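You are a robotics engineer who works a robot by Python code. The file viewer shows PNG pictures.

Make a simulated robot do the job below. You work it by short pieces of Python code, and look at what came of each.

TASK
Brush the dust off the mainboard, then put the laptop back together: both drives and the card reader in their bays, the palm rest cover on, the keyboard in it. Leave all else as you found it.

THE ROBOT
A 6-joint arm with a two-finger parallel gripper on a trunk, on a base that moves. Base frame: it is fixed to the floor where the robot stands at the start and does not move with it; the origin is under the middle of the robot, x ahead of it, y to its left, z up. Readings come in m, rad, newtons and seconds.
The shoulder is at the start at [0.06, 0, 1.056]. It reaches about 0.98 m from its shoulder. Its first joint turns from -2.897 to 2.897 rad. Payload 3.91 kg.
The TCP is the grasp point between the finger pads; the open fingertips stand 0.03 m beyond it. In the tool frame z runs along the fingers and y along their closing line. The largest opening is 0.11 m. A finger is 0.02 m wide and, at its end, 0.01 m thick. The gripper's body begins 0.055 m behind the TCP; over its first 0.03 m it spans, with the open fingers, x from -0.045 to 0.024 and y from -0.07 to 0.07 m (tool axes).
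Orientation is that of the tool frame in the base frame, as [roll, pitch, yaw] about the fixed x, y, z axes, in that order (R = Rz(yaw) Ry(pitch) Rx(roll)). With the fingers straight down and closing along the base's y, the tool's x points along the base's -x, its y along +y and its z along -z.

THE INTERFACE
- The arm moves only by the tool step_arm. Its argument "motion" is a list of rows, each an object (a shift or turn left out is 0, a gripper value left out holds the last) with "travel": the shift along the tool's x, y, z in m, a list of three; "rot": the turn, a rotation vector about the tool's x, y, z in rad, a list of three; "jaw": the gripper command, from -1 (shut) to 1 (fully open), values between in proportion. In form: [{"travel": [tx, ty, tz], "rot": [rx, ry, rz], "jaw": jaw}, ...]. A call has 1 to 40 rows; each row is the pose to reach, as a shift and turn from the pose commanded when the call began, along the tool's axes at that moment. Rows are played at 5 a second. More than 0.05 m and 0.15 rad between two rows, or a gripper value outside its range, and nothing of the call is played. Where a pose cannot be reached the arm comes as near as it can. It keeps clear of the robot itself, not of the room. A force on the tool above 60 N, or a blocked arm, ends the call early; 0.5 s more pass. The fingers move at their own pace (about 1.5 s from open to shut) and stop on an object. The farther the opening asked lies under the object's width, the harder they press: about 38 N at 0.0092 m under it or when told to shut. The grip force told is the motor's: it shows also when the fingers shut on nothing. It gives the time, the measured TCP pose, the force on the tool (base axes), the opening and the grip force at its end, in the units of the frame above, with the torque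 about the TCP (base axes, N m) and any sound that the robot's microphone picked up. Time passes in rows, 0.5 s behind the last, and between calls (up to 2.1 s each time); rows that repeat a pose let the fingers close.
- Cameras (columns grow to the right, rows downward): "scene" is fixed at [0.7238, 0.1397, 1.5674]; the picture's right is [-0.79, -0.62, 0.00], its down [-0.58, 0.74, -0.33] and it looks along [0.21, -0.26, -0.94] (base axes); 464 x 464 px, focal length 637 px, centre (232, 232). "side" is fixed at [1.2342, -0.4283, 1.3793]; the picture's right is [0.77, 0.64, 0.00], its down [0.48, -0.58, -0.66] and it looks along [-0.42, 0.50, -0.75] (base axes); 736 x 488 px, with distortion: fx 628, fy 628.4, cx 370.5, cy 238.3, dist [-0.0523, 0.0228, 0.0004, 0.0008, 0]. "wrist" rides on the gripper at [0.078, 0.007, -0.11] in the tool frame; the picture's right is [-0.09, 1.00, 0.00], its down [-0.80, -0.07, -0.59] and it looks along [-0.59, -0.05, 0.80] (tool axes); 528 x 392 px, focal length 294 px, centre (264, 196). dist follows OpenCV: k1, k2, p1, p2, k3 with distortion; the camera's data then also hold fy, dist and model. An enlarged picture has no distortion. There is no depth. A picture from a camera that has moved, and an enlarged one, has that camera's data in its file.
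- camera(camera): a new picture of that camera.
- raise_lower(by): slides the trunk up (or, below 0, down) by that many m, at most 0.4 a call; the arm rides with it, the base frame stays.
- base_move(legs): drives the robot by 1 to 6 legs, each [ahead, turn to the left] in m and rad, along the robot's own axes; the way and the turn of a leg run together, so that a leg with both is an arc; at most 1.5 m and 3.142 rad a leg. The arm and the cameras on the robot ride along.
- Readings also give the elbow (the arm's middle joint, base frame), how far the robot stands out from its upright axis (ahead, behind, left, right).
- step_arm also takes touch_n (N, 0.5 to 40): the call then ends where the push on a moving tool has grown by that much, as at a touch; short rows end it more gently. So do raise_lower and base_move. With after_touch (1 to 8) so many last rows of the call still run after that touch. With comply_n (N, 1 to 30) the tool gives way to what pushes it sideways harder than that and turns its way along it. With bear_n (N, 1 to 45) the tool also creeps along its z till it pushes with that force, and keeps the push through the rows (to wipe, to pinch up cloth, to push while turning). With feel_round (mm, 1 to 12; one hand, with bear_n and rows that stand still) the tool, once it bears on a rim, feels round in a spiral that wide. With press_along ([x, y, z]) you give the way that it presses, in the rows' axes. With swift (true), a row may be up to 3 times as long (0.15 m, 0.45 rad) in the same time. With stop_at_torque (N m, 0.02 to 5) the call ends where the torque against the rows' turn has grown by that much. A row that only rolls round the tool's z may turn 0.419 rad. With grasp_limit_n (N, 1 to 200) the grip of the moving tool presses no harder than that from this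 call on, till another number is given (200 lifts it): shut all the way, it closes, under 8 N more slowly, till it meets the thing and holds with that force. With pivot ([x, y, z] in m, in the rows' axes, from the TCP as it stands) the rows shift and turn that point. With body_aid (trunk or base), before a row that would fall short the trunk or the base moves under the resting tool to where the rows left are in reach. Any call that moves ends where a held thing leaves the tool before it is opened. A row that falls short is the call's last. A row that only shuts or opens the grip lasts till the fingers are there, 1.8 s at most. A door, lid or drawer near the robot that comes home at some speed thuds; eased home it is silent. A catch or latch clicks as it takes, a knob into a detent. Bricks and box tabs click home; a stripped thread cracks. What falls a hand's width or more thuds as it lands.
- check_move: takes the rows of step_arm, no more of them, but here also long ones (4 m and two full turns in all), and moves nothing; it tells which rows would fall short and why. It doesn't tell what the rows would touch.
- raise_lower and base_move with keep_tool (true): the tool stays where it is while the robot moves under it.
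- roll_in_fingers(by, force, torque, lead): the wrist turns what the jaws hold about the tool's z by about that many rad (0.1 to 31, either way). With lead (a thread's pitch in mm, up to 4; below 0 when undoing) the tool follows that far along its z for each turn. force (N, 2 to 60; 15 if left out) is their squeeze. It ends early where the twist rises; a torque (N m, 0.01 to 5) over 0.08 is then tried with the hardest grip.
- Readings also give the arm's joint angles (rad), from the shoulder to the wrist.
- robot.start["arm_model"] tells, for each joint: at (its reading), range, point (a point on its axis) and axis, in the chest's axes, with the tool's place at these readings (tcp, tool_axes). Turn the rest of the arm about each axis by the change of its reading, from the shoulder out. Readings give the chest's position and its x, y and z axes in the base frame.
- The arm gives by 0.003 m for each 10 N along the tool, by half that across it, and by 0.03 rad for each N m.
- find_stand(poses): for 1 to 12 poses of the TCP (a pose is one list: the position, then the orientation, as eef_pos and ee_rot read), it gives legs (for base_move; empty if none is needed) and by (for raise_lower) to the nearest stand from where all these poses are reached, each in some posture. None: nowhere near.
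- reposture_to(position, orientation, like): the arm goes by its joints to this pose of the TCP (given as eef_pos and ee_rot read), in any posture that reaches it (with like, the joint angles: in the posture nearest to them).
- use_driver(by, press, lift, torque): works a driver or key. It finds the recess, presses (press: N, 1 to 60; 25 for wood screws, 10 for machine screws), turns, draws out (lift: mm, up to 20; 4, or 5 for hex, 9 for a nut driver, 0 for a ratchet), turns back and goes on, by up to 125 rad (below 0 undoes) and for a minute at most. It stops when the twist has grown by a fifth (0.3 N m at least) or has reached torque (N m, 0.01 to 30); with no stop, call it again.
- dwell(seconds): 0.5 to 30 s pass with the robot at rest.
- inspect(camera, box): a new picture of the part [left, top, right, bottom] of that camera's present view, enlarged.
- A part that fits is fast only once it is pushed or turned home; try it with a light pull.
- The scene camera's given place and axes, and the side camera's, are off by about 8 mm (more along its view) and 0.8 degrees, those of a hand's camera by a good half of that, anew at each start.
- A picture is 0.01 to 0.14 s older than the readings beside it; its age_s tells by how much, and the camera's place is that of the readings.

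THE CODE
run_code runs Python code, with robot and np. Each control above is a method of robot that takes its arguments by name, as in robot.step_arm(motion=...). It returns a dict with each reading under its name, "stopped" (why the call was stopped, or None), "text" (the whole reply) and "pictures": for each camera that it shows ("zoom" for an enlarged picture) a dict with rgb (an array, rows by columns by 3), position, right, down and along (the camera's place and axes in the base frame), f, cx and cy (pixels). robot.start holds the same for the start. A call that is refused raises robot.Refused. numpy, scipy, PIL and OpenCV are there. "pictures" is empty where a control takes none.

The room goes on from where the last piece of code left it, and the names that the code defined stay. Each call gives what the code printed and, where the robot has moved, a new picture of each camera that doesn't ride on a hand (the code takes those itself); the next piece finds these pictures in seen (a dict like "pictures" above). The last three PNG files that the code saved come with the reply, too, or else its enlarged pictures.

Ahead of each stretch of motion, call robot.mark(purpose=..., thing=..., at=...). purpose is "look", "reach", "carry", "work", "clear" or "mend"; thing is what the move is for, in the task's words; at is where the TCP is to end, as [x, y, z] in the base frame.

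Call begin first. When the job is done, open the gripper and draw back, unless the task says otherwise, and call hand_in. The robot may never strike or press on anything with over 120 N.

Request:
begin()

```text
The code runs in /workdir/runs/start0.
t: 0.0
eef_pos: [0.3656, -0.3147, 0.977]
ee_rot: [-3.141, -0.001, 3.141]
wrist_force: [0.5, 0.2, -0.4]
ft_torque: [0.01, 0.0, 0.01]
finger_gap: 0.1103
grip_force: 0.1
joint angles: [0.799, 0.309, 0.0, 2.075, 0.0, 0.757, -0.799]
elbow: [0.1694, -0.1145, 1.4236]
trunk travel left (down, up): [-0.481, 0.129]
robot x, y, heading: [0.0024, -0.0021, 0.002]
stands out: [0.426, 0.26, 0.263, 0.385]
chest position: [0.0011, 0.0014, 1.0564]
chest axes: [[1.0, 0.0, -0.0001], [0.0, 1.0, 0.0], [0.0001, 0.0, 1.0]]
at 0 s; pictures: scene, side
```

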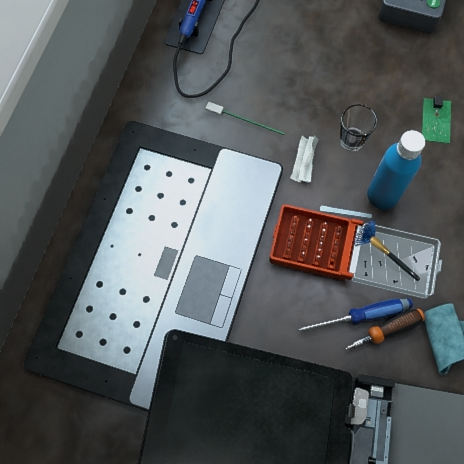

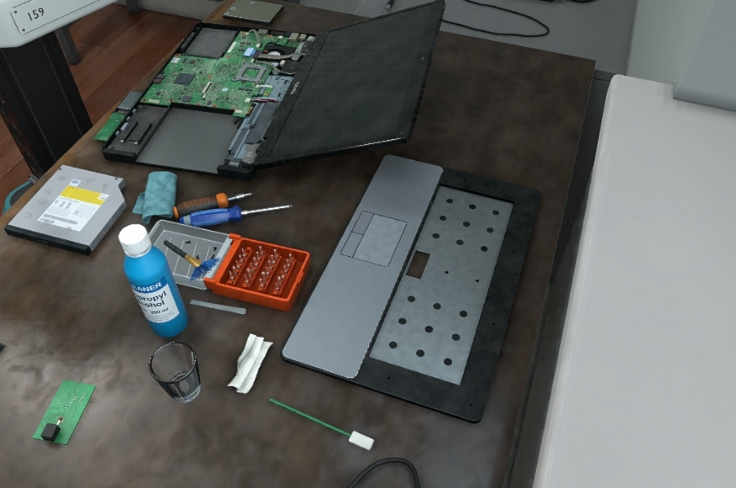

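```python
import numpy as np, cv2
from PIL import Image
s=robot.start
for k,v in s.items():
    if k!='pictures': print(k,v)
for k,v in s['pictures'].items():
    print(k,{a:(b if a!='rgb' else b.shape) for a,b in v.items()})
w=robot.camera(camera='wrist')
print(w['text'])
for k,v in w['pictures'].items():
    print(k,{a:(b if a!='rgb' else b.shape) for a,b in v.items()})
def save(p,name,sc=1):
    im=Image.fromarray(p['rgb'])
    if sc!=1: im=im.resize((int(im.width*sc),int(im.height*sc)),Image.BICUBIC)
    im.save(name)
save(w['pictures']['wrist'],'w0.png',2)
save(s['pictures']['side'],'side0.png',2)
save(s['pictures']['scene'],'scene0.png',2)
```

```text
stopped None
text t: 0.0
eef_pos: [0.3656, -0.3147, 0.977]
ee_rot: [-3.141, -0.001, 3.141]
wrist_force: [0.5, 0.2, -0.4]
ft_torque: [0.01, 0.0, 0.01]
finger_gap: 0.1103
grip_force: 0.1
joint angles: [0.799, 0.309, 0.0, 2.075, 0.0, 0.757, -0.799]
elbow: [0.1694, -0.1145, 1.4236]
trunk travel left (down, up): [-0.481, 0.129]
robot x, y, heading: [0.0024, -0.0021, 0.002]
stands out: [0.426, 0.26, 0.263, 0.385]
chest position: [0.0011, 0.0014, 1.0564]
chest axes: [[1.0, 0.0, -0.0001], [0.0, 1.0, 0.0], [0.0001, 0.0, 1.0]]
t 0.0
eef_pos [0.3656, -0.3147, 0.977]
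ee_rot [-3.141, -0.001, 3.141]
wrist_force [0.5, 0.2, -0.4]
ft_torque [0.01, 0.0, 0.01]
finger_gap 0.1103
grip_force 0.1
joint angles [0.799, 0.309, 0.0, 2.075, 0.0, 0.757, -0.799]
elbow [0.1694, -0.1145, 1.4236]
trunk travel left (down, up) [-0.481, 0.129]
robot x, y, heading [0.0024, -0.0021, 0.002]
stands out [0.426, 0.26, 0.263, 0.385]
chest position [0.0011, 0.0014, 1.0564]
chest axes [[1.0, 0.0, -0.0001], [0.0, 1.0, 0.0], [0.0001, 0.0, 1.0]]
arm_model {'at': [0.80006, 0.30823, 0.0, 2.07537, -0.00017, 0.75782, -0.80006], 'range': [[-2.86234, 2.86234], [-1.46608, 2.05949], [0.0, 0.0], [0.03491, 2.56563], [-2.86234, 2.86234], [-2.00713, 2.00713], [-3.00197, 3.00197]], 'point': [[0.0599, 0.0, -0.1598], [0.0599, 0.0, 0.0002], [0.0853, -0.0261, 0.1145], [0.1696, -0.1129, 0.3698], [0.2454, -0.191, 0.3098], [0.3659, -0.315, 0.1271], [0.3659, -0.315, 0.0571]], 'axis': [[0.0001, 0.0, -1.0], [0.7173, 0.6967, 0.0], [0.0, 0.0, 0.0], [0.7173, 0.6967, 0.0], [0.479, -0.4931, -0.7263], [0.7173, 0.6968, 0.0], [0.0, 0.0, -1.0]], 'slides': [False, False, False, False, False, False, False], 'tcp': [0.3659, -0.315, -0.0779], 'tool_axes': [[-1.0, -0.0001, 0.0], [-0.0001, 1.0, 0.0], [0.0, 0.0, -1.0]]}
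scene {'position': array([0.7238, 0.1397, 1.5674]), 'right': array([-0.788 , -0.6157,  0.    ]), 'down': array([-0.5804,  0.7428, -0.3337]), 'along': array([ 0.2054, -0.2629, -0.9427]), 'f': 637.4, 'cx': 232.0, 'cy': 232.0, 'age_s': 0.113, 'rgb': (464, 464, 3)}
wrist {'position': array([ 0.2894, -0.3074,  1.0866]), 'right': array([8.790e-02, 9.961e-01, 1.000e-04]), 'down': array([ 0.8018, -0.0708,  0.5934]), 'along': array([ 0.5911, -0.0521, -0.805 ]), 'f': 294.2, 'cx': 264.0, 'cy': 196.0, 'age_s': 0.132, 'rgb': (392, 528, 3)}
side {'position': array([ 1.2342, -0.4283,  1.3793]), 'right': array([0.7653, 0.6437, 0.    ]), 'down': array([ 0.4837, -0.5751, -0.6598]), 'along': array([-0.4247,  0.5049, -0.7515]), 'f': 628.0, 'cx': 370.5, 'cy': 238.3, 'fy': 628.4, 'dist': array([-0.0523,  0.0228,  0.0004,  0.0008,  0.    ]), 'model': 'radial', 'age_s': 0.111, 'rgb': (488, 736, 3)}
taken
wrist {'position': array([ 0.2894, -0.3074,  1.0866]), 'right': array([8.790e-02, 9.961e-01, 1.000e-04]), 'down': array([ 0.8018, -0.0708,  0.5934]), 'along': array([ 0.5911, -0.0521, -0.805 ]), 'f': 294.2, 'cx': 264.0, 'cy': 196.0, 'age_s': 0.132, 'rgb': (392, 528, 3)}
at 0 s; pictures: w0.png, side0.png, scene0.png
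```

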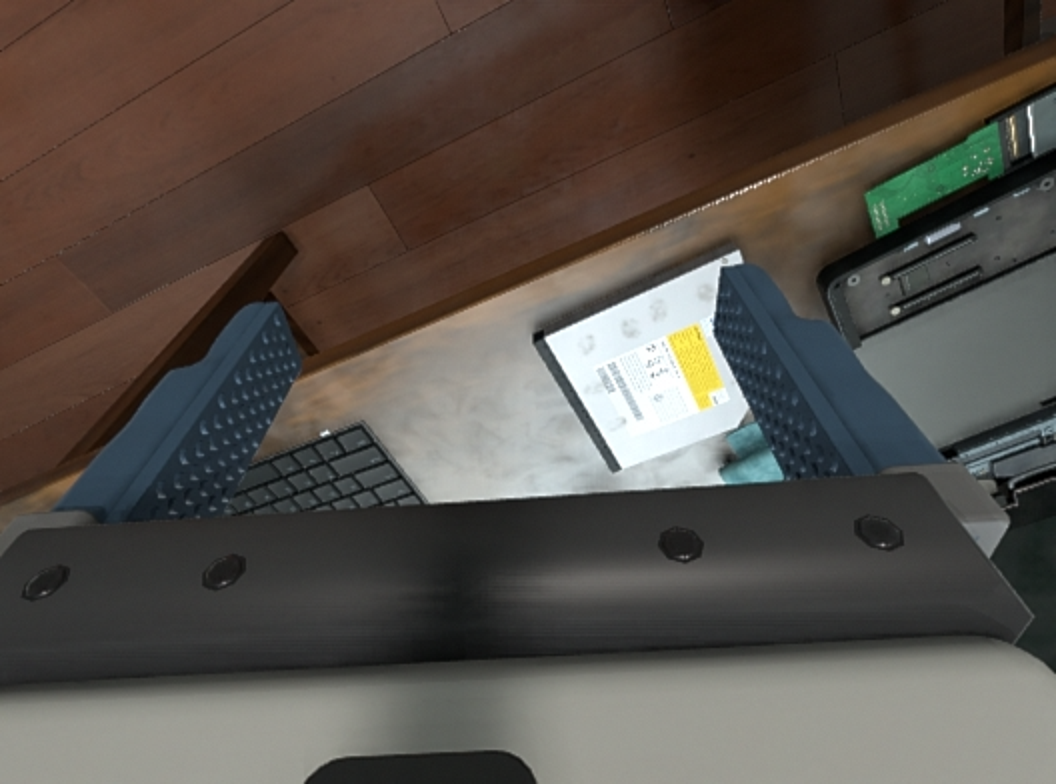

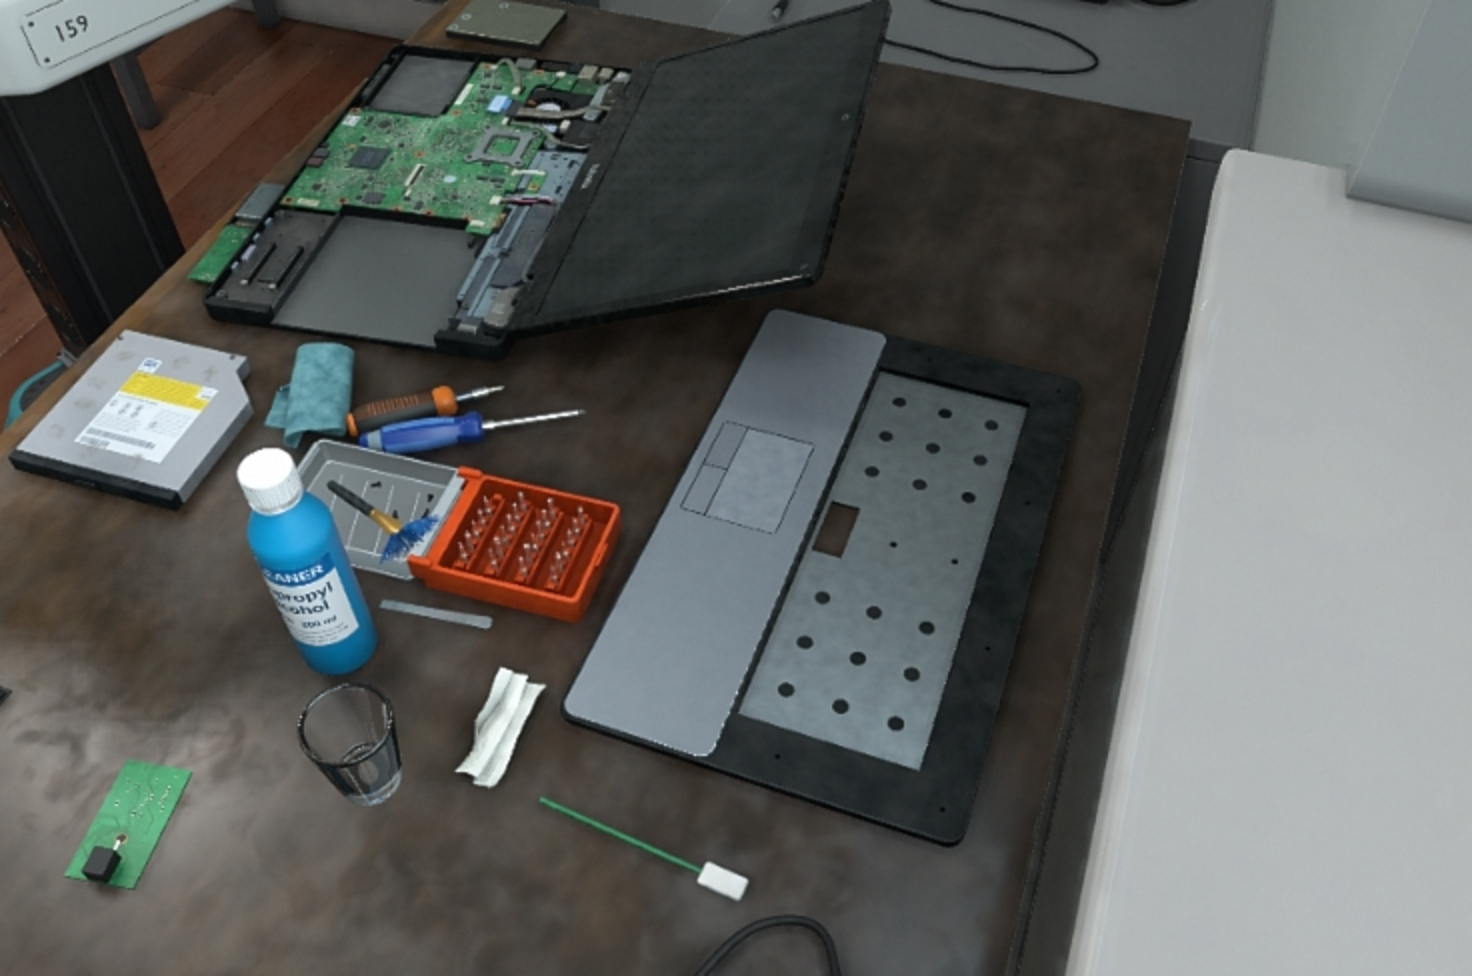

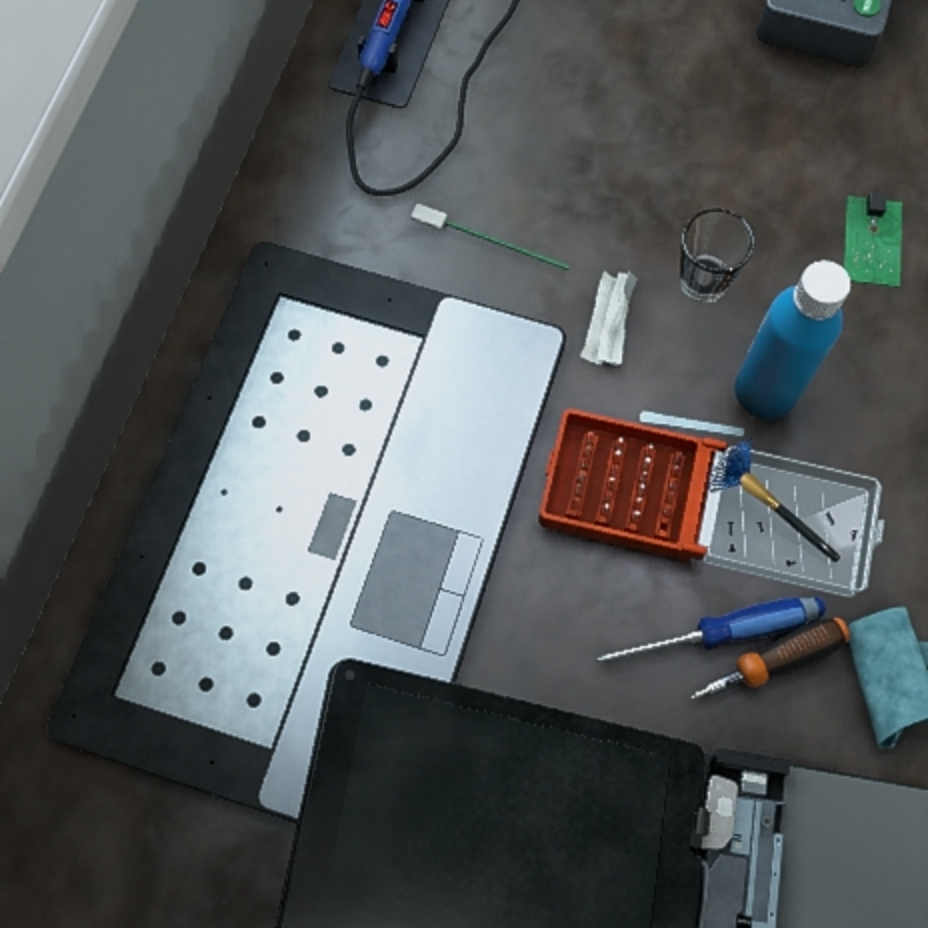

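```python
def insp(cam,box,name):
    r=robot.inspect(camera=cam,box=box)
    p=r['pictures']['zoom']
    Image.fromarray(p['rgb']).save(name)
    print(name,p['rgb'].shape,{a:b for a,b in p.items() if a!='rgb'})
    return p
Z={}
Z['a']=insp('side',[80,0,330,190],'za.png')
Z['b']=insp('side',[150,0,320,110],'zb.png')
Z['c']=insp('side',[85,80,265,190],'zc.png')
```

```text
za.png (486, 736, 3) {'position': array([ 1.2342, -0.4283,  1.3793]), 'right': array([0.7653, 0.6437, 0.    ]), 'down': array([ 0.4837, -0.5751, -0.6598]), 'along': array([-0.4247,  0.5049, -0.7515]), 'f': 1573.7, 'cx': 789.3, 'cy': 607.4, 'age_s': 0.111}
zb.png (486, 736, 3) {'position': array([ 1.2342, -0.4283,  1.3793]), 'right': array([0.7653, 0.6437, 0.    ]), 'down': array([ 0.4837, -0.5751, -0.6598]), 'along': array([-0.4247,  0.5049, -0.7515]), 'f': 2672.2, 'cx': 951.6, 'cy': 1030.4, 'age_s': 0.111}
zc.png (486, 736, 3) {'position': array([ 1.2342, -0.4283,  1.3793]), 'right': array([0.7653, 0.6437, 0.    ]), 'down': array([ 0.4837, -0.5751, -0.6598]), 'along': array([-0.4247,  0.5049, -0.7515]), 'f': 2514.3, 'cx': 1159.3, 'cy': 661.0, 'age_s': 0.111}
at 0 s; pictures: za.png, zb.png, zc.png
```

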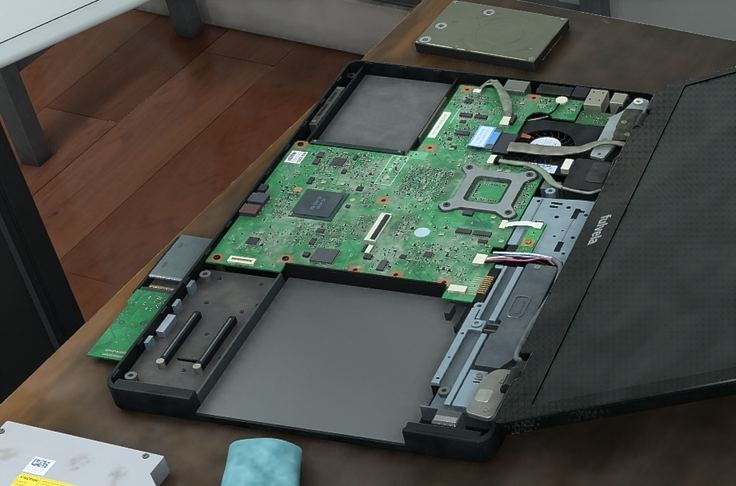

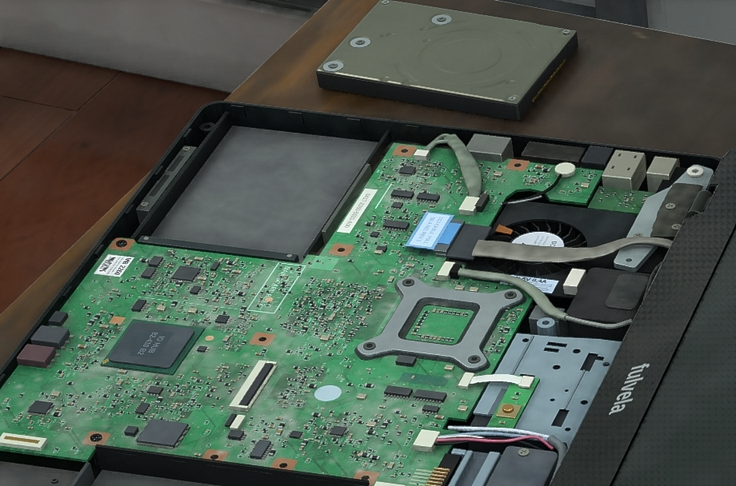

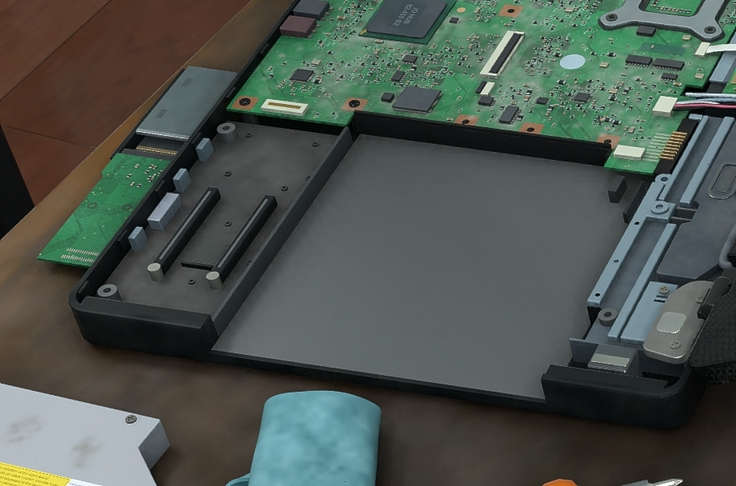

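```python
Z['d']=insp('side',[85,85,185,165],'zd.png')
Z['e']=insp('side',[0,155,150,265],'ze.png')
Z['f']=insp('side',[140,210,260,300],'zf.png')
```

```text
zd.png (486, 736, 3) {'position': array([ 1.2342, -0.4283,  1.3793]), 'right': array([0.7653, 0.6437, 0.    ]), 'down': array([ 0.4837, -0.5751, -0.6598]), 'along': array([-0.4247,  0.5049, -0.7515]), 'f': 3739.5, 'cx': 1785.5, 'cy': 925.1, 'age_s': 0.111}
ze.png (486, 736, 3) {'position': array([ 1.2342, -0.4283,  1.3793]), 'right': array([0.7653, 0.6437, 0.    ]), 'down': array([ 0.4837, -0.5751, -0.6598]), 'along': array([-0.4247,  0.5049, -0.7515]), 'f': 2731.4, 'cx': 1671.4, 'cy': 368.7, 'age_s': 0.111}
zf.png (486, 736, 3) {'position': array([ 1.2342, -0.4283,  1.3793]), 'right': array([0.7653, 0.6437, 0.    ]), 'down': array([ 0.4837, -0.5751, -0.6598]), 'along': array([-0.4247,  0.5049, -0.7515]), 'f': 3371.1, 'cx': 1288.7, 'cy': 153.2, 'age_s': 0.111}
at 0 s; pictures: zd.png, ze.png, zf.png
```

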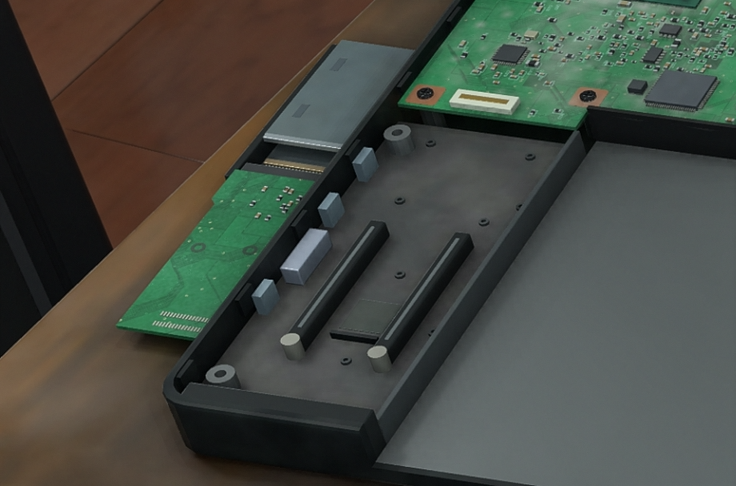

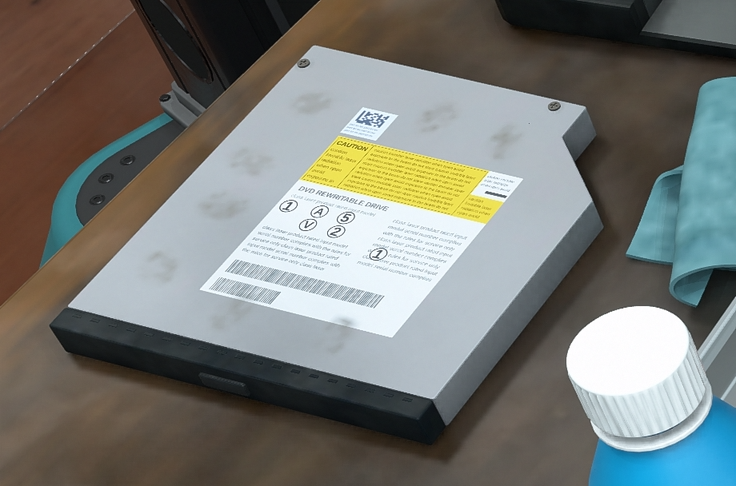

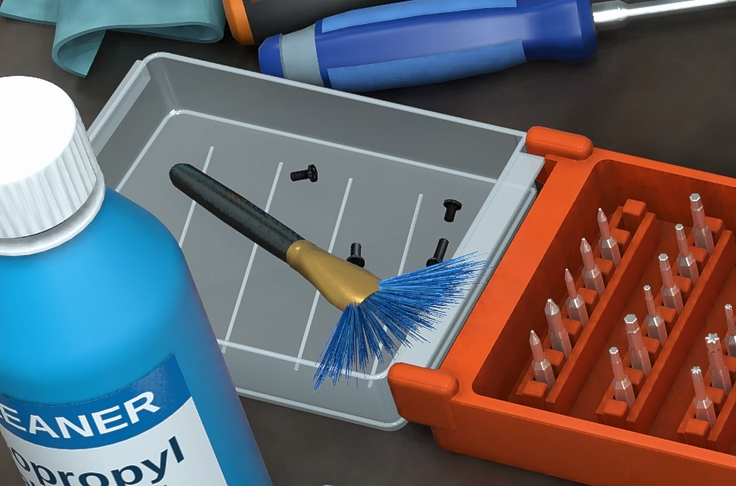

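```python
Z['g']=insp('scene',[340,205,450,305],'zg.png')
Z['h']=insp('wrist',[400,30,528,170],'zh.png')
Z['i']=insp('wrist',[90,170,230,270],'zi.png')
```

```text
zg.png (464, 464, 3) {'position': array([0.7238, 0.1397, 1.5674]), 'right': array([-0.788 , -0.6157,  0.    ]), 'down': array([-0.5804,  0.7428, -0.3337]), 'along': array([ 0.2054, -0.2629, -0.9427]), 'f': 2688.7, 'cx': -455.6, 'cy': 135.0, 'age_s': 0.113}
zh.png (392, 528, 3) {'position': array([ 0.2894, -0.3074,  1.0866]), 'right': array([8.790e-02, 9.961e-01, 1.000e-04]), 'down': array([ 0.8018, -0.0708,  0.5934]), 'along': array([ 0.5911, -0.0521, -0.805 ]), 'f': 823.8, 'cx': -211.2, 'cy': 464.8, 'age_s': 0.132}
zi.png (392, 528, 3) {'position': array([ 0.2894, -0.3074,  1.0866]), 'right': array([8.790e-02, 9.961e-01, 1.000e-04]), 'down': array([ 0.8018, -0.0708,  0.5934]), 'along': array([ 0.5911, -0.0521, -0.805 ]), 'f': 1109.6, 'cx': 656.2, 'cy': 105.5, 'age_s': 0.132}
at 0 s; pictures: zg.png, zh.png, zi.png
```

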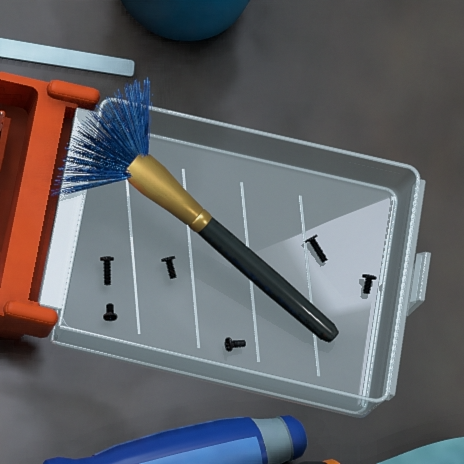

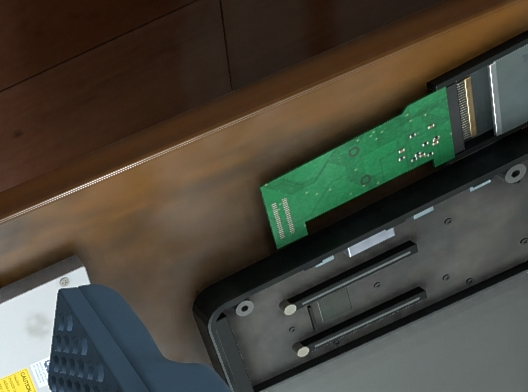

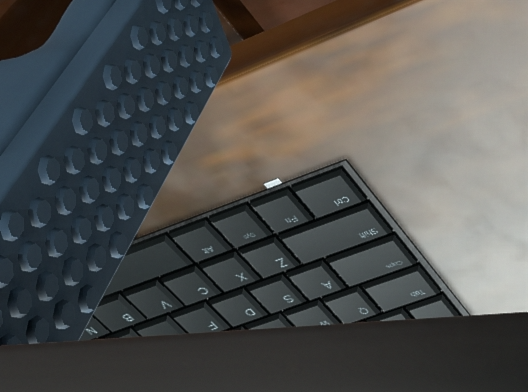

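```python
from scipy.spatial.transform import Rotation as Rot
def ray(p,u,v):
    if 'dist' in p and p.get('dist') is not None:
        K=np.array([[p['f'],0,p['cx']],[0,p.get('fy',p['f']),p['cy']],[0,0,1]])
        x,y=cv2.undistortPoints(np.array([[[u,v]]],float),K,np.array(p['dist']))[0,0]
    else:
        x=(u-p['cx'])/p['f']; y=(v-p['cy'])/p['f']
    d=x*np.array(p['right'])+y*np.array(p['down'])+np.array(p['along'])
    return np.array(p['position']),d/np.linalg.norm(d)
def onz(p,u,v,z):
    o,d=ray(p,u,v); return o+d*(z-o[2])/d[2]
def tri(*obs):
    A=np.zeros((3,3));b=np.zeros(3);rs=[]
    for p,u,v in obs:
        o,d=ray(p,u,v);M=np.eye(3)-np.outer(d,d);A+=M;b+=M@o;rs.append((o,M))
    X=np.linalg.solve(A,b)
    return X,[round(float(np.linalg.norm(M@(X-o))),4) for o,M in rs]
def proj(p,X):
    X=np.asarray(X,float)-np.array(p['position'])
    x=X@np.array(p['right']);y=X@np.array(p['down']);z=X@np.array(p['along'])
    x=x/z;y=y/z
    if p.get('dist') is not None:
        k1,k2,p1,p2,k3=p['dist'];r2=x*x+y*y;f=1+k1*r2+k2*r2*r2+k3*r2**3
        x,y=x*f+2*p1*x*y+p2*(r2+2*x*x), y*f+p1*(r2+2*y*y)+2*p2*x*y
    return np.stack([p['f']*x+p['cx'],p.get('fy',p['f'])*y+p['cy']],-1)
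np.set_printoptions(precision=4,suppress=True)
S0=s['pictures']['side'];C0=s['pictures']['scene'];W0=w['pictures']['wrist']
pairs={'swab tip':((541,799),(569,268)),
'palm hole a':((786,689),(382,360)),'palm hole b':((895,723),(294,335)),'palm hole c':((899,402),(254,700)),'palm hole d':((991,425),(158,668)),
'bluetip':((583,412),(598,659)),'pcb corner':((191,771),(845,281)),'pcb corner2':((128,760),(900,285)),'bottle':((266,468),(826,283)),'lidcorner':((804,269),(350,675))}
for k,(a,b) in pairs.items():
    print(k,tri((S0,a[0]/2,a[1]/2),(C0,b[0]/2,b[1]/2)))
print('brush end',tri((Z['f'],176,174),(Z['g'],333,335)))
print('brush collar',tri((Z['f'],298,253),(Z['g'],202,220)))
print('brush ferrule end',tri((Z['f'],362,292),(Z['g'],139,166)))
print('screw',tri((Z['f'],305,174),(Z['g'],235,344)))
print('cardreader corner',tri((Z['d'],118,325),(Z['h'],261,187)))
print('pin1',tri((Z['d'],290,340),(Z['h'],291,309)))
print('pin2',tri((Z['d'],377,352),(Z['h'],302,352)))
print('boss',tri((Z['d'],220,373),(Z['h'],244,309)))
print('boss2',tri((Z['d'],398,132),(Z['h'],516,174)))
print('dvd screw',tri((Z['e'],303,63),(Z['h'],65,282)))
```

```text
swab tip (array([ 0.939 , -0.2546,  0.7409]), [0.0032, 0.0032])
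palm hole a (array([ 0.9994, -0.1135,  0.7438]), [0.0034, 0.0034])
palm hole b (array([ 1.0615, -0.0905,  0.7428]), [0.0034, 0.0034])
palm hole c (array([0.9133, 0.1222, 0.7439]), [0.0035, 0.0035])
palm hole d (array([0.9759, 0.1448, 0.7443]), [0.0034, 0.0034])
bluetip (array([ 0.7539, -0.0337,  0.7516]), [0.0033, 0.0033])
pcb corner (array([ 0.7743, -0.371 ,  0.7389]), [0.002, 0.002])
pcb corner2 (array([ 0.7413, -0.3912,  0.7406]), [0.0024, 0.0024])
bottle (array([ 0.7727, -0.2615,  0.9028]), [0.0023, 0.0023])
lidcorner (array([0.8541, 0.0816, 0.8589]), [0.0034, 0.0034])
brush end (array([ 0.667 , -0.1877,  0.7464]), [0.0025, 0.0025])
brush collar (array([ 0.7206, -0.1892,  0.7586]), [0.0024, 0.0024])
brush ferrule end (array([ 0.7462, -0.1895,  0.7645]), [0.0025, 0.0025])
screw (array([ 0.6899, -0.1666,  0.7448]), [0.0028, 0.0028])
cardreader corner (array([ 0.4133, -0.1264,  0.7511]), [0.0001, 0.0001])
pin1 (array([ 0.4645, -0.1059,  0.7608]), [0.0004, 0.0004])
pin2 (array([ 0.4862, -0.0951,  0.7612]), [0.0, 0.0])
boss (array([ 0.4626, -0.1257,  0.7611]), [0.0001, 0.0001])
boss2 (array([ 0.4131, -0.0349,  0.7609]), [0.0009, 0.0009])
dvd screw (array([ 0.4445, -0.2027,  0.7585]), [0.0004, 0.0004])
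at 0 s; pictures: none, as the robot has not moved
```

```python
def ortho(p,z,org,ang,ur,vr,res=0.0005,grid=0.01,name=None,lab=0.02):
    # picture: up=+u (away from robot), left=+v
    eu=np.array([np.cos(ang),np.sin(ang),0]);ev=np.array([-np.sin(ang),np.cos(ang),0])
    us=np.arange(ur[1],ur[0],-res);vs=np.arange(vr[1],vr[0],-res)
    V,U=np.meshgrid(vs,us)
    X=np.array([org[0],org[1],z])+U[...,None]*eu+V[...,None]*ev
    ps=p if isinstance(p,list) else [p]
    out=np.zeros(U.shape+(3,),np.uint8)
    for q in ps:
        uv=proj(q,X).astype(np.float32)
        front=((X-q['position'])@q['along'])>0
        h,w_=q['rgb'].shape[:2]
        m=front&(uv[...,0]>0)&(uv[...,0]<w_-1)&(uv[...,1]>0)&(uv[...,1]<h-1)
        im=cv2.remap(q['rgb'],uv[...,0]-0.5,uv[...,1]-0.5,cv2.INTER_CUBIC)
        out[m]=im[m]
    out=np.ascontiguousarray(out)
    if grid:
        ov=out.copy()
        for u in np.arange(np.ceil(ur[0]/grid)*grid,ur[1],grid):
            y=int(round((ur[1]-u)/res));cv2.line(ov,(0,y),(out.shape[1],y),(255,255,0),1)
        for v in np.arange(np.ceil(vr[0]/grid)*grid,vr[1],grid):
            x=int(round((vr[1]-v)/res));cv2.line(ov,(x,0),(x,out.shape[0]),(255,255,0),1)
        out=cv2.addWeighted(ov,0.22,out,0.78,0)
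        for u in np.arange(np.ceil(ur[0]/lab)*lab,ur[1],lab):
            y=int(round((ur[1]-u)/res));cv2.putText(out,'%d'%round(u*1000),(2,y+4),0,0.38,(0,255,255),1)
        for v in np.arange(np.ceil(vr[0]/lab)*lab,vr[1],lab):
            x=int(round((vr[1]-v)/res));cv2.putText(out,'%d'%round(v*1000),(x-12,10),0,0.38,(0,255,255),1)
    if name: Image.fromarray(out).save(name)
    return out
a=onz(Z['c'],212,351,0.749);b=onz(Z['c'],543,400,0.749)
print(a,b,np.degrees(np.arctan2(*(b-a)[[1,0]])))
a=onz(Z['a'],112,380,0.765);b=onz(Z['a'],352,63,0.765)
print(a,b,np.degrees(np.arctan2(*(b-a)[[1,0]]))-90)
ANG=np.radians(28)
ortho([W0,S0],0.747,(0,0),ANG,(0.2,1.05),(-1.0,0.2),res=0.001,grid=0.05,lab=0.1,name='o1.png');
ortho([S0,Z['a'],Z['b'],Z['c']],0.761,(0,0),ANG,(0.28,0.66),(-0.40,0.16),res=0.0005,grid=0.02,lab=0.02,name='o2.png');
ortho([C0],0.747,(0,0),ANG,(0.2,1.05),(-1.0,0.2),res=0.001,grid=0.05,lab=0.1,name='o3.png');
```

```text
[ 0.5075 -0.1148  0.749 ] [ 0.6228 -0.0529  0.749 ] 28.240234843216832
[ 0.4628 -0.1372  0.765 ] [0.2895 0.188  0.765 ] 28.05405932418043
at 0 s; pictures: o1.png, o2.png, o3.png
```

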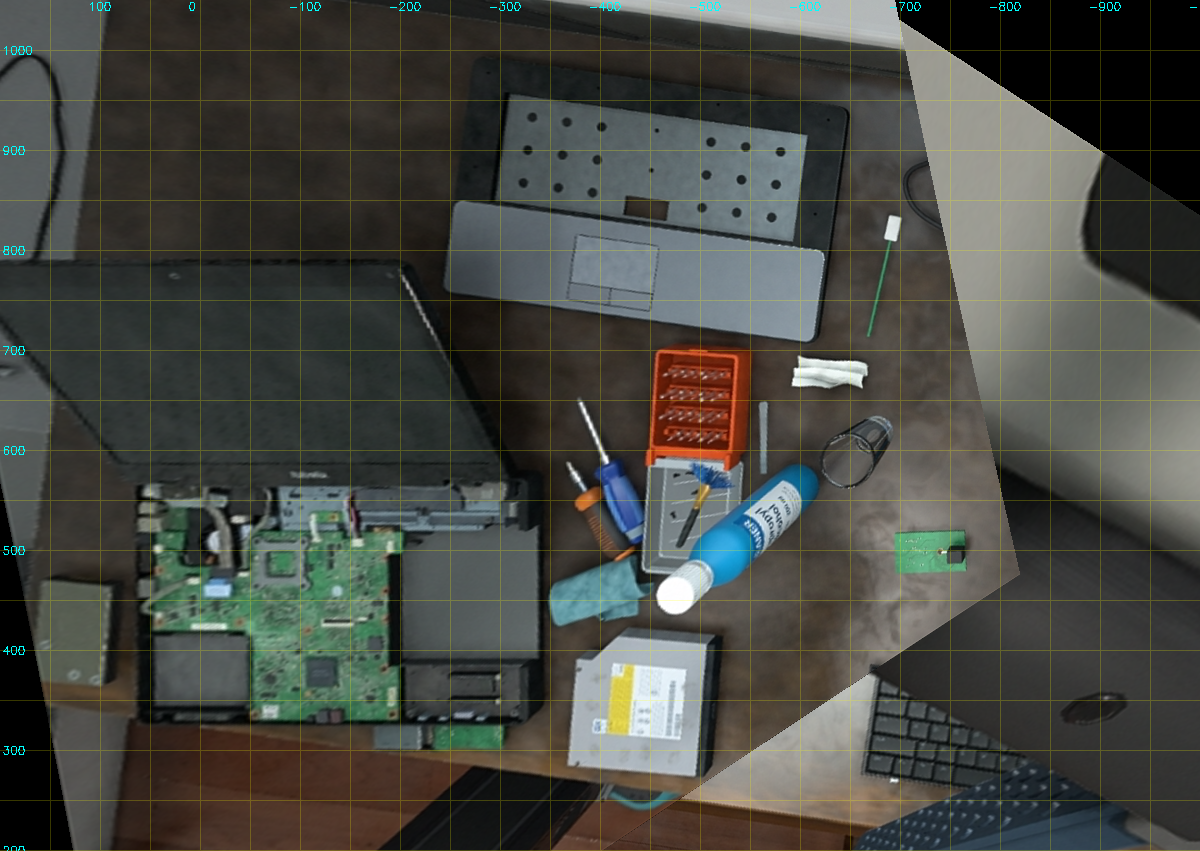

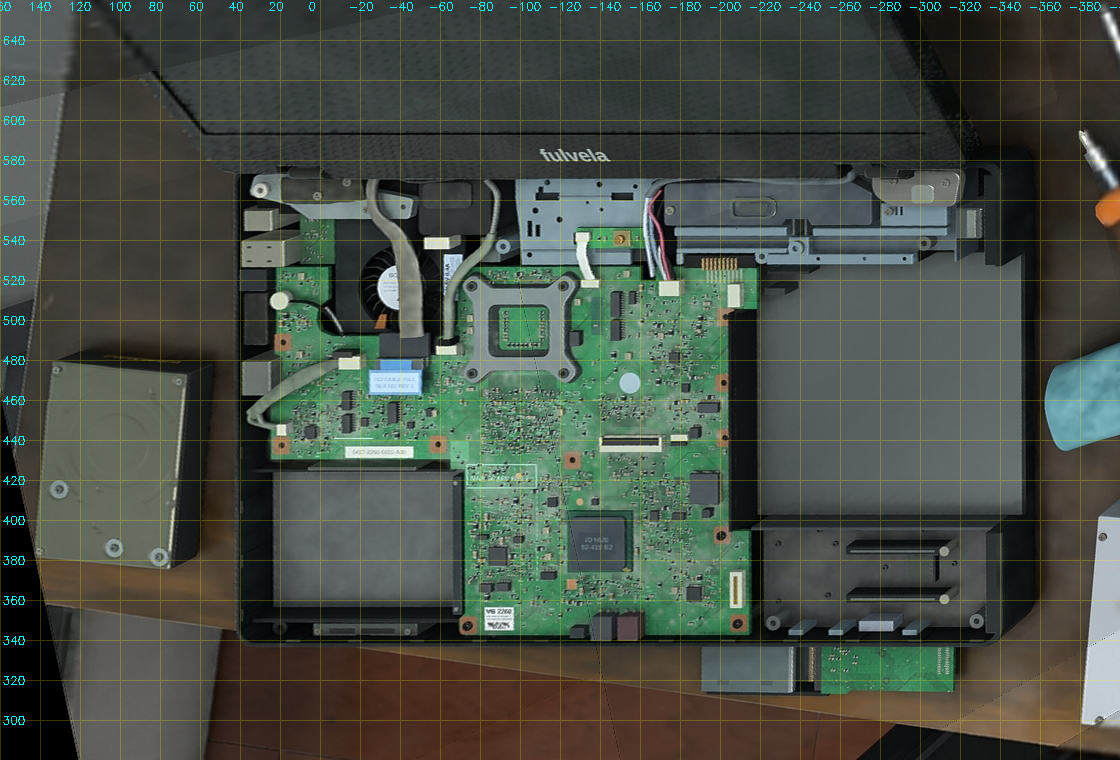

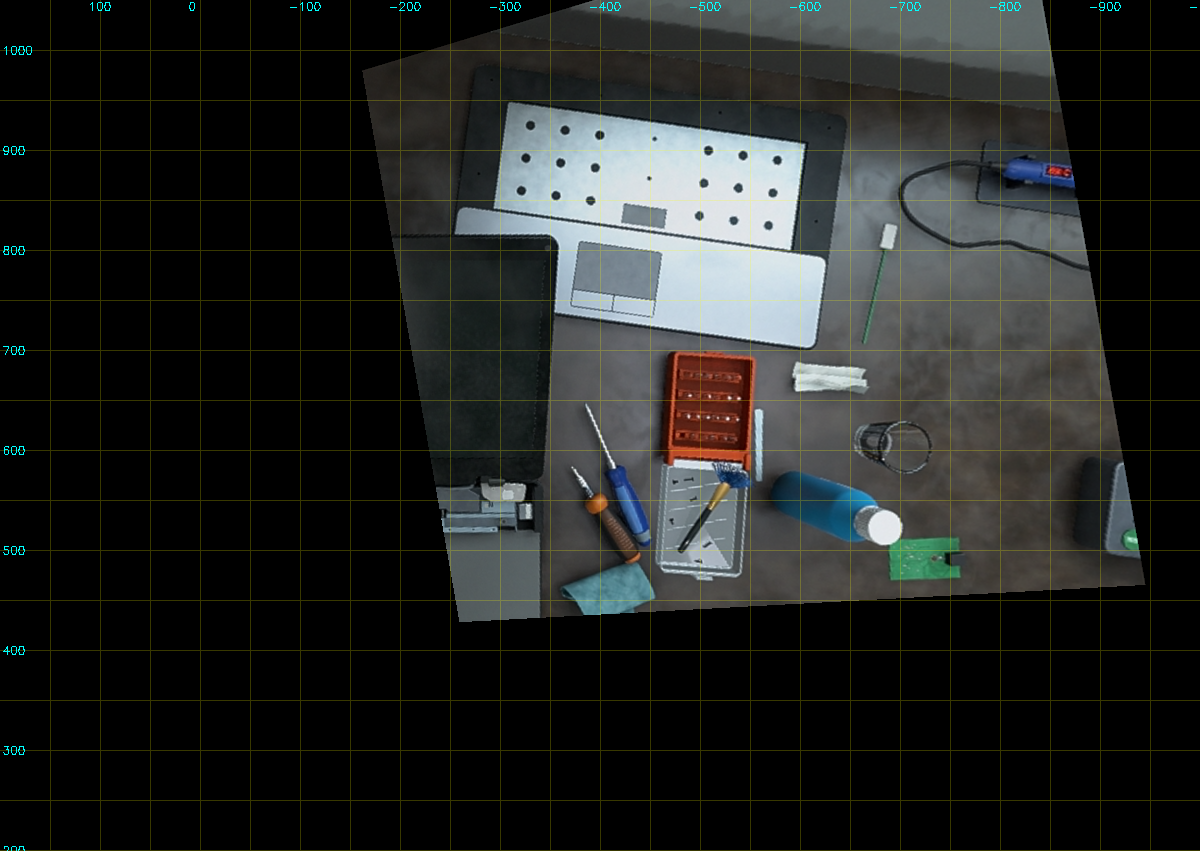

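```python
def tiles(cam,boxes):
    return [robot.inspect(camera=cam,box=b)['pictures']['zoom'] for b in boxes]
BB=[[130,45,252,126],[200,20,322,101],[170,55,292,136]]
T0=tiles('side',BB)
Z['hdd']=insp('side',[190,0,300,72],'z1.png')
Z['bay']=insp('side',[165,10,265,76],'z2.png')
o=ortho(T0,0.763,(0,0),ANG,(0.33,0.56),(-0.23,0.04),res=0.00025,grid=None,name='board0.png')
```

```text
z1.png (486, 736, 3) {'position': array([ 1.2342, -0.4283,  1.3793]), 'right': array([0.7653, 0.6437, 0.    ]), 'down': array([ 0.4837, -0.5751, -0.6598]), 'along': array([-0.4247,  0.5049, -0.7515]), 'f': 4126.6, 'cx': 1200.9, 'cy': 1583.6, 'age_s': 0.111}
z2.png (486, 736, 3) {'position': array([ 1.2342, -0.4283,  1.3793]), 'right': array([0.7653, 0.6437, 0.    ]), 'down': array([ 0.4837, -0.5751, -0.6598]), 'along': array([-0.4247,  0.5049, -0.7515]), 'f': 4489.2, 'cx': 1491.2, 'cy': 1651.7, 'age_s': 0.111}
at 0 s; pictures: z1.png, z2.png, board0.png
```

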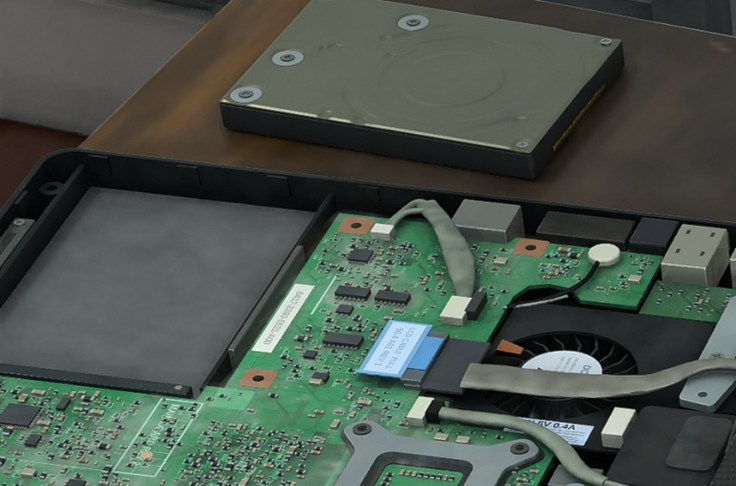

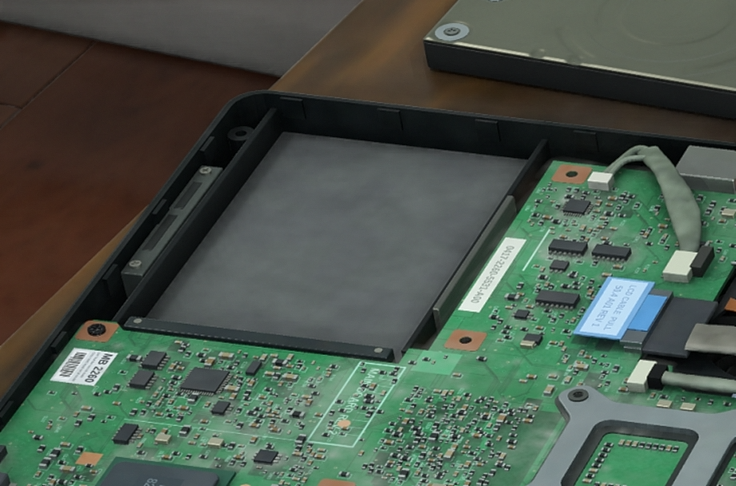

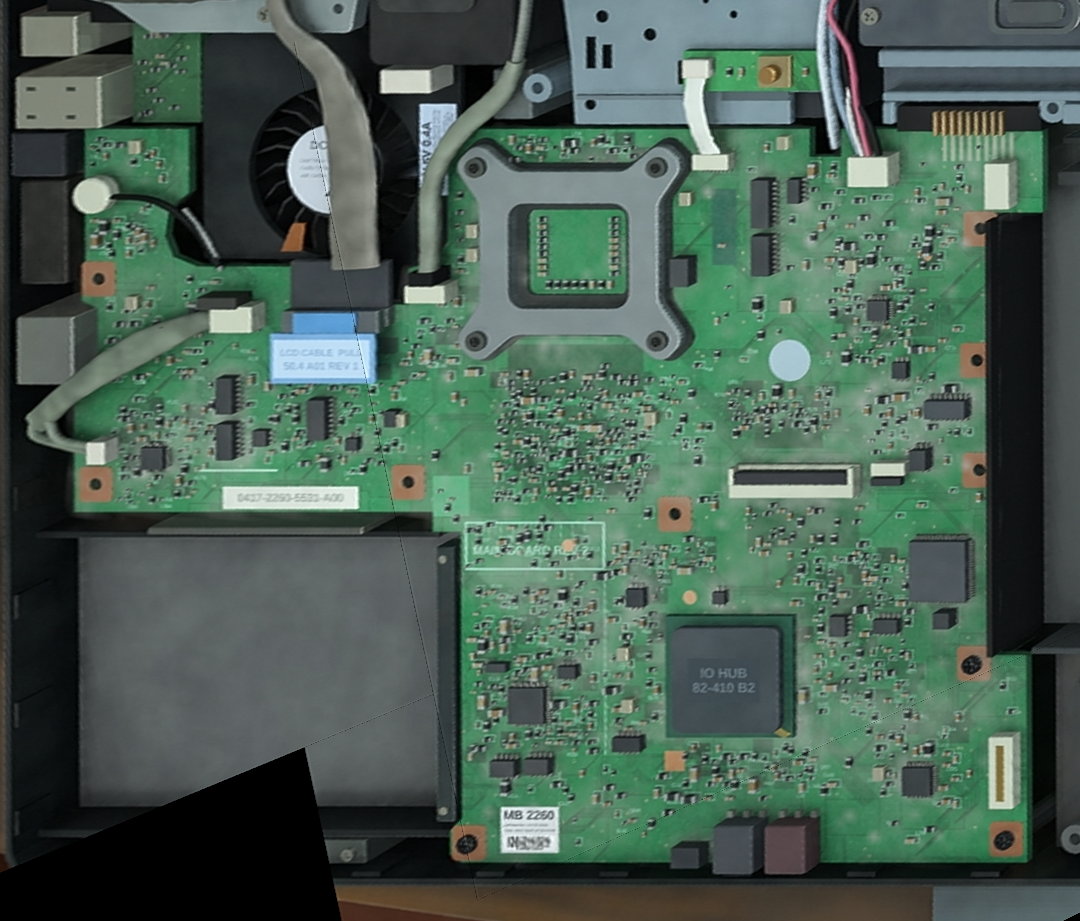

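```python
def dustmap(o,name=None):
    f=o.astype(float)+1
    r=(f[...,0]+f[...,2]*0.5)/(1.5*f[...,1])
    lum=f[...,1]
    m=((lum>85)&(lum<185)&(f[...,1]>f[...,0])&(f[...,1]>f[...,2])).astype(float)
    rr=cv2.medianBlur(np.clip(r*200,0,255).astype(np.uint8),9).astype(float)/200
    vis=cv2.applyColorMap(np.clip((rr-0.5)/0.5*255,0,255).astype(np.uint8),cv2.COLORMAP_JET)[...,::-1]
    vis=np.where(m[...,None]>0,vis,o//3).astype(np.uint8)
    if name: Image.fromarray(vis).save(name)
    return vis
dustmap(o,'dust0.png'); board0=o
AM=s['arm_model']
def fk(q,chest=None):
    R=np.eye(3);t=np.zeros(3);pts=[]
    for i in range(7):
        ax=np.array(AM['axis'][i]);pt=np.array(AM['point'][i])
        pts.append(R@pt+t)
        if np.linalg.norm(ax)<0.5: continue
        Ri=Rot.from_rotvec(ax/np.linalg.norm(ax)*(q[i]-AM['at'][i])).as_matrix()
        t=t+R@(pt-Ri@pt);R=R@Ri
    P=R@np.array(AM['tcp'])+t;RR=R@np.array(AM['tool_axes']).T
    return P,RR,np.array(pts)
print(fk(s['joint angles'])[:2])
# robot column seen in the side picture, table leg in the wrist picture
Z['col']=insp('side',[0,0,200,220],'z3.png')
for uv in [(0,433),(195,268),(445,5),(1190,120)]:
    print(onz(S0,uv[0]/2,uv[1]/2,0.747))
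for uv in [(300,378),(700,215),(1056,62),(0,505)]:
    print(onz(W0,uv[0]/2,uv[1]/2,0.747))
for uv in [(283,233),(297,251),(270,290),(316,352),(70,460),(1022,50)]:
    print('floor',onz(W0,uv[0]/2,uv[1]/2,0.02))
```

```text
(array([ 0.3664, -0.3149, -0.0781]), array([[-1.    ,  0.    ,  0.0004],
       [ 0.    ,  1.    , -0.0002],
       [-0.0004, -0.0002, -1.    ]]))
z3.png (486, 736, 3) {'position': array([ 1.2342, -0.4283,  1.3793]), 'right': array([0.7653, 0.6437, 0.    ]), 'down': array([ 0.4837, -0.5751, -0.6598]), 'along': array([-0.4247,  0.5049, -0.7515]), 'f': 1356.0, 'cx': 836.3, 'cy': 525.9, 'age_s': 0.111}
[ 0.4515 -0.3078  0.747 ]
[ 0.4026 -0.1141  0.747 ]
[0.2372 0.2902 0.747 ]
[0.9113 0.5858 0.747 ]
[ 0.5124 -0.4883  0.747 ]
[ 0.4191 -0.2175  0.747 ]
[ 0.3552 -0.0443  0.747 ]
[ 0.6168 -0.7789  0.747 ]
floor [ 0.6627 -0.8021  0.02  ]
floor [ 0.6998 -0.7873  0.02  ]
floor [ 0.7752 -0.8673  0.02  ]
floor [ 0.9265 -0.8199  0.02  ]
floor [ 1.1805 -1.5176  0.02  ]
floor [0.4739 0.4582 0.02  ]
at 0 s; pictures: dust0.png, z3.png
```

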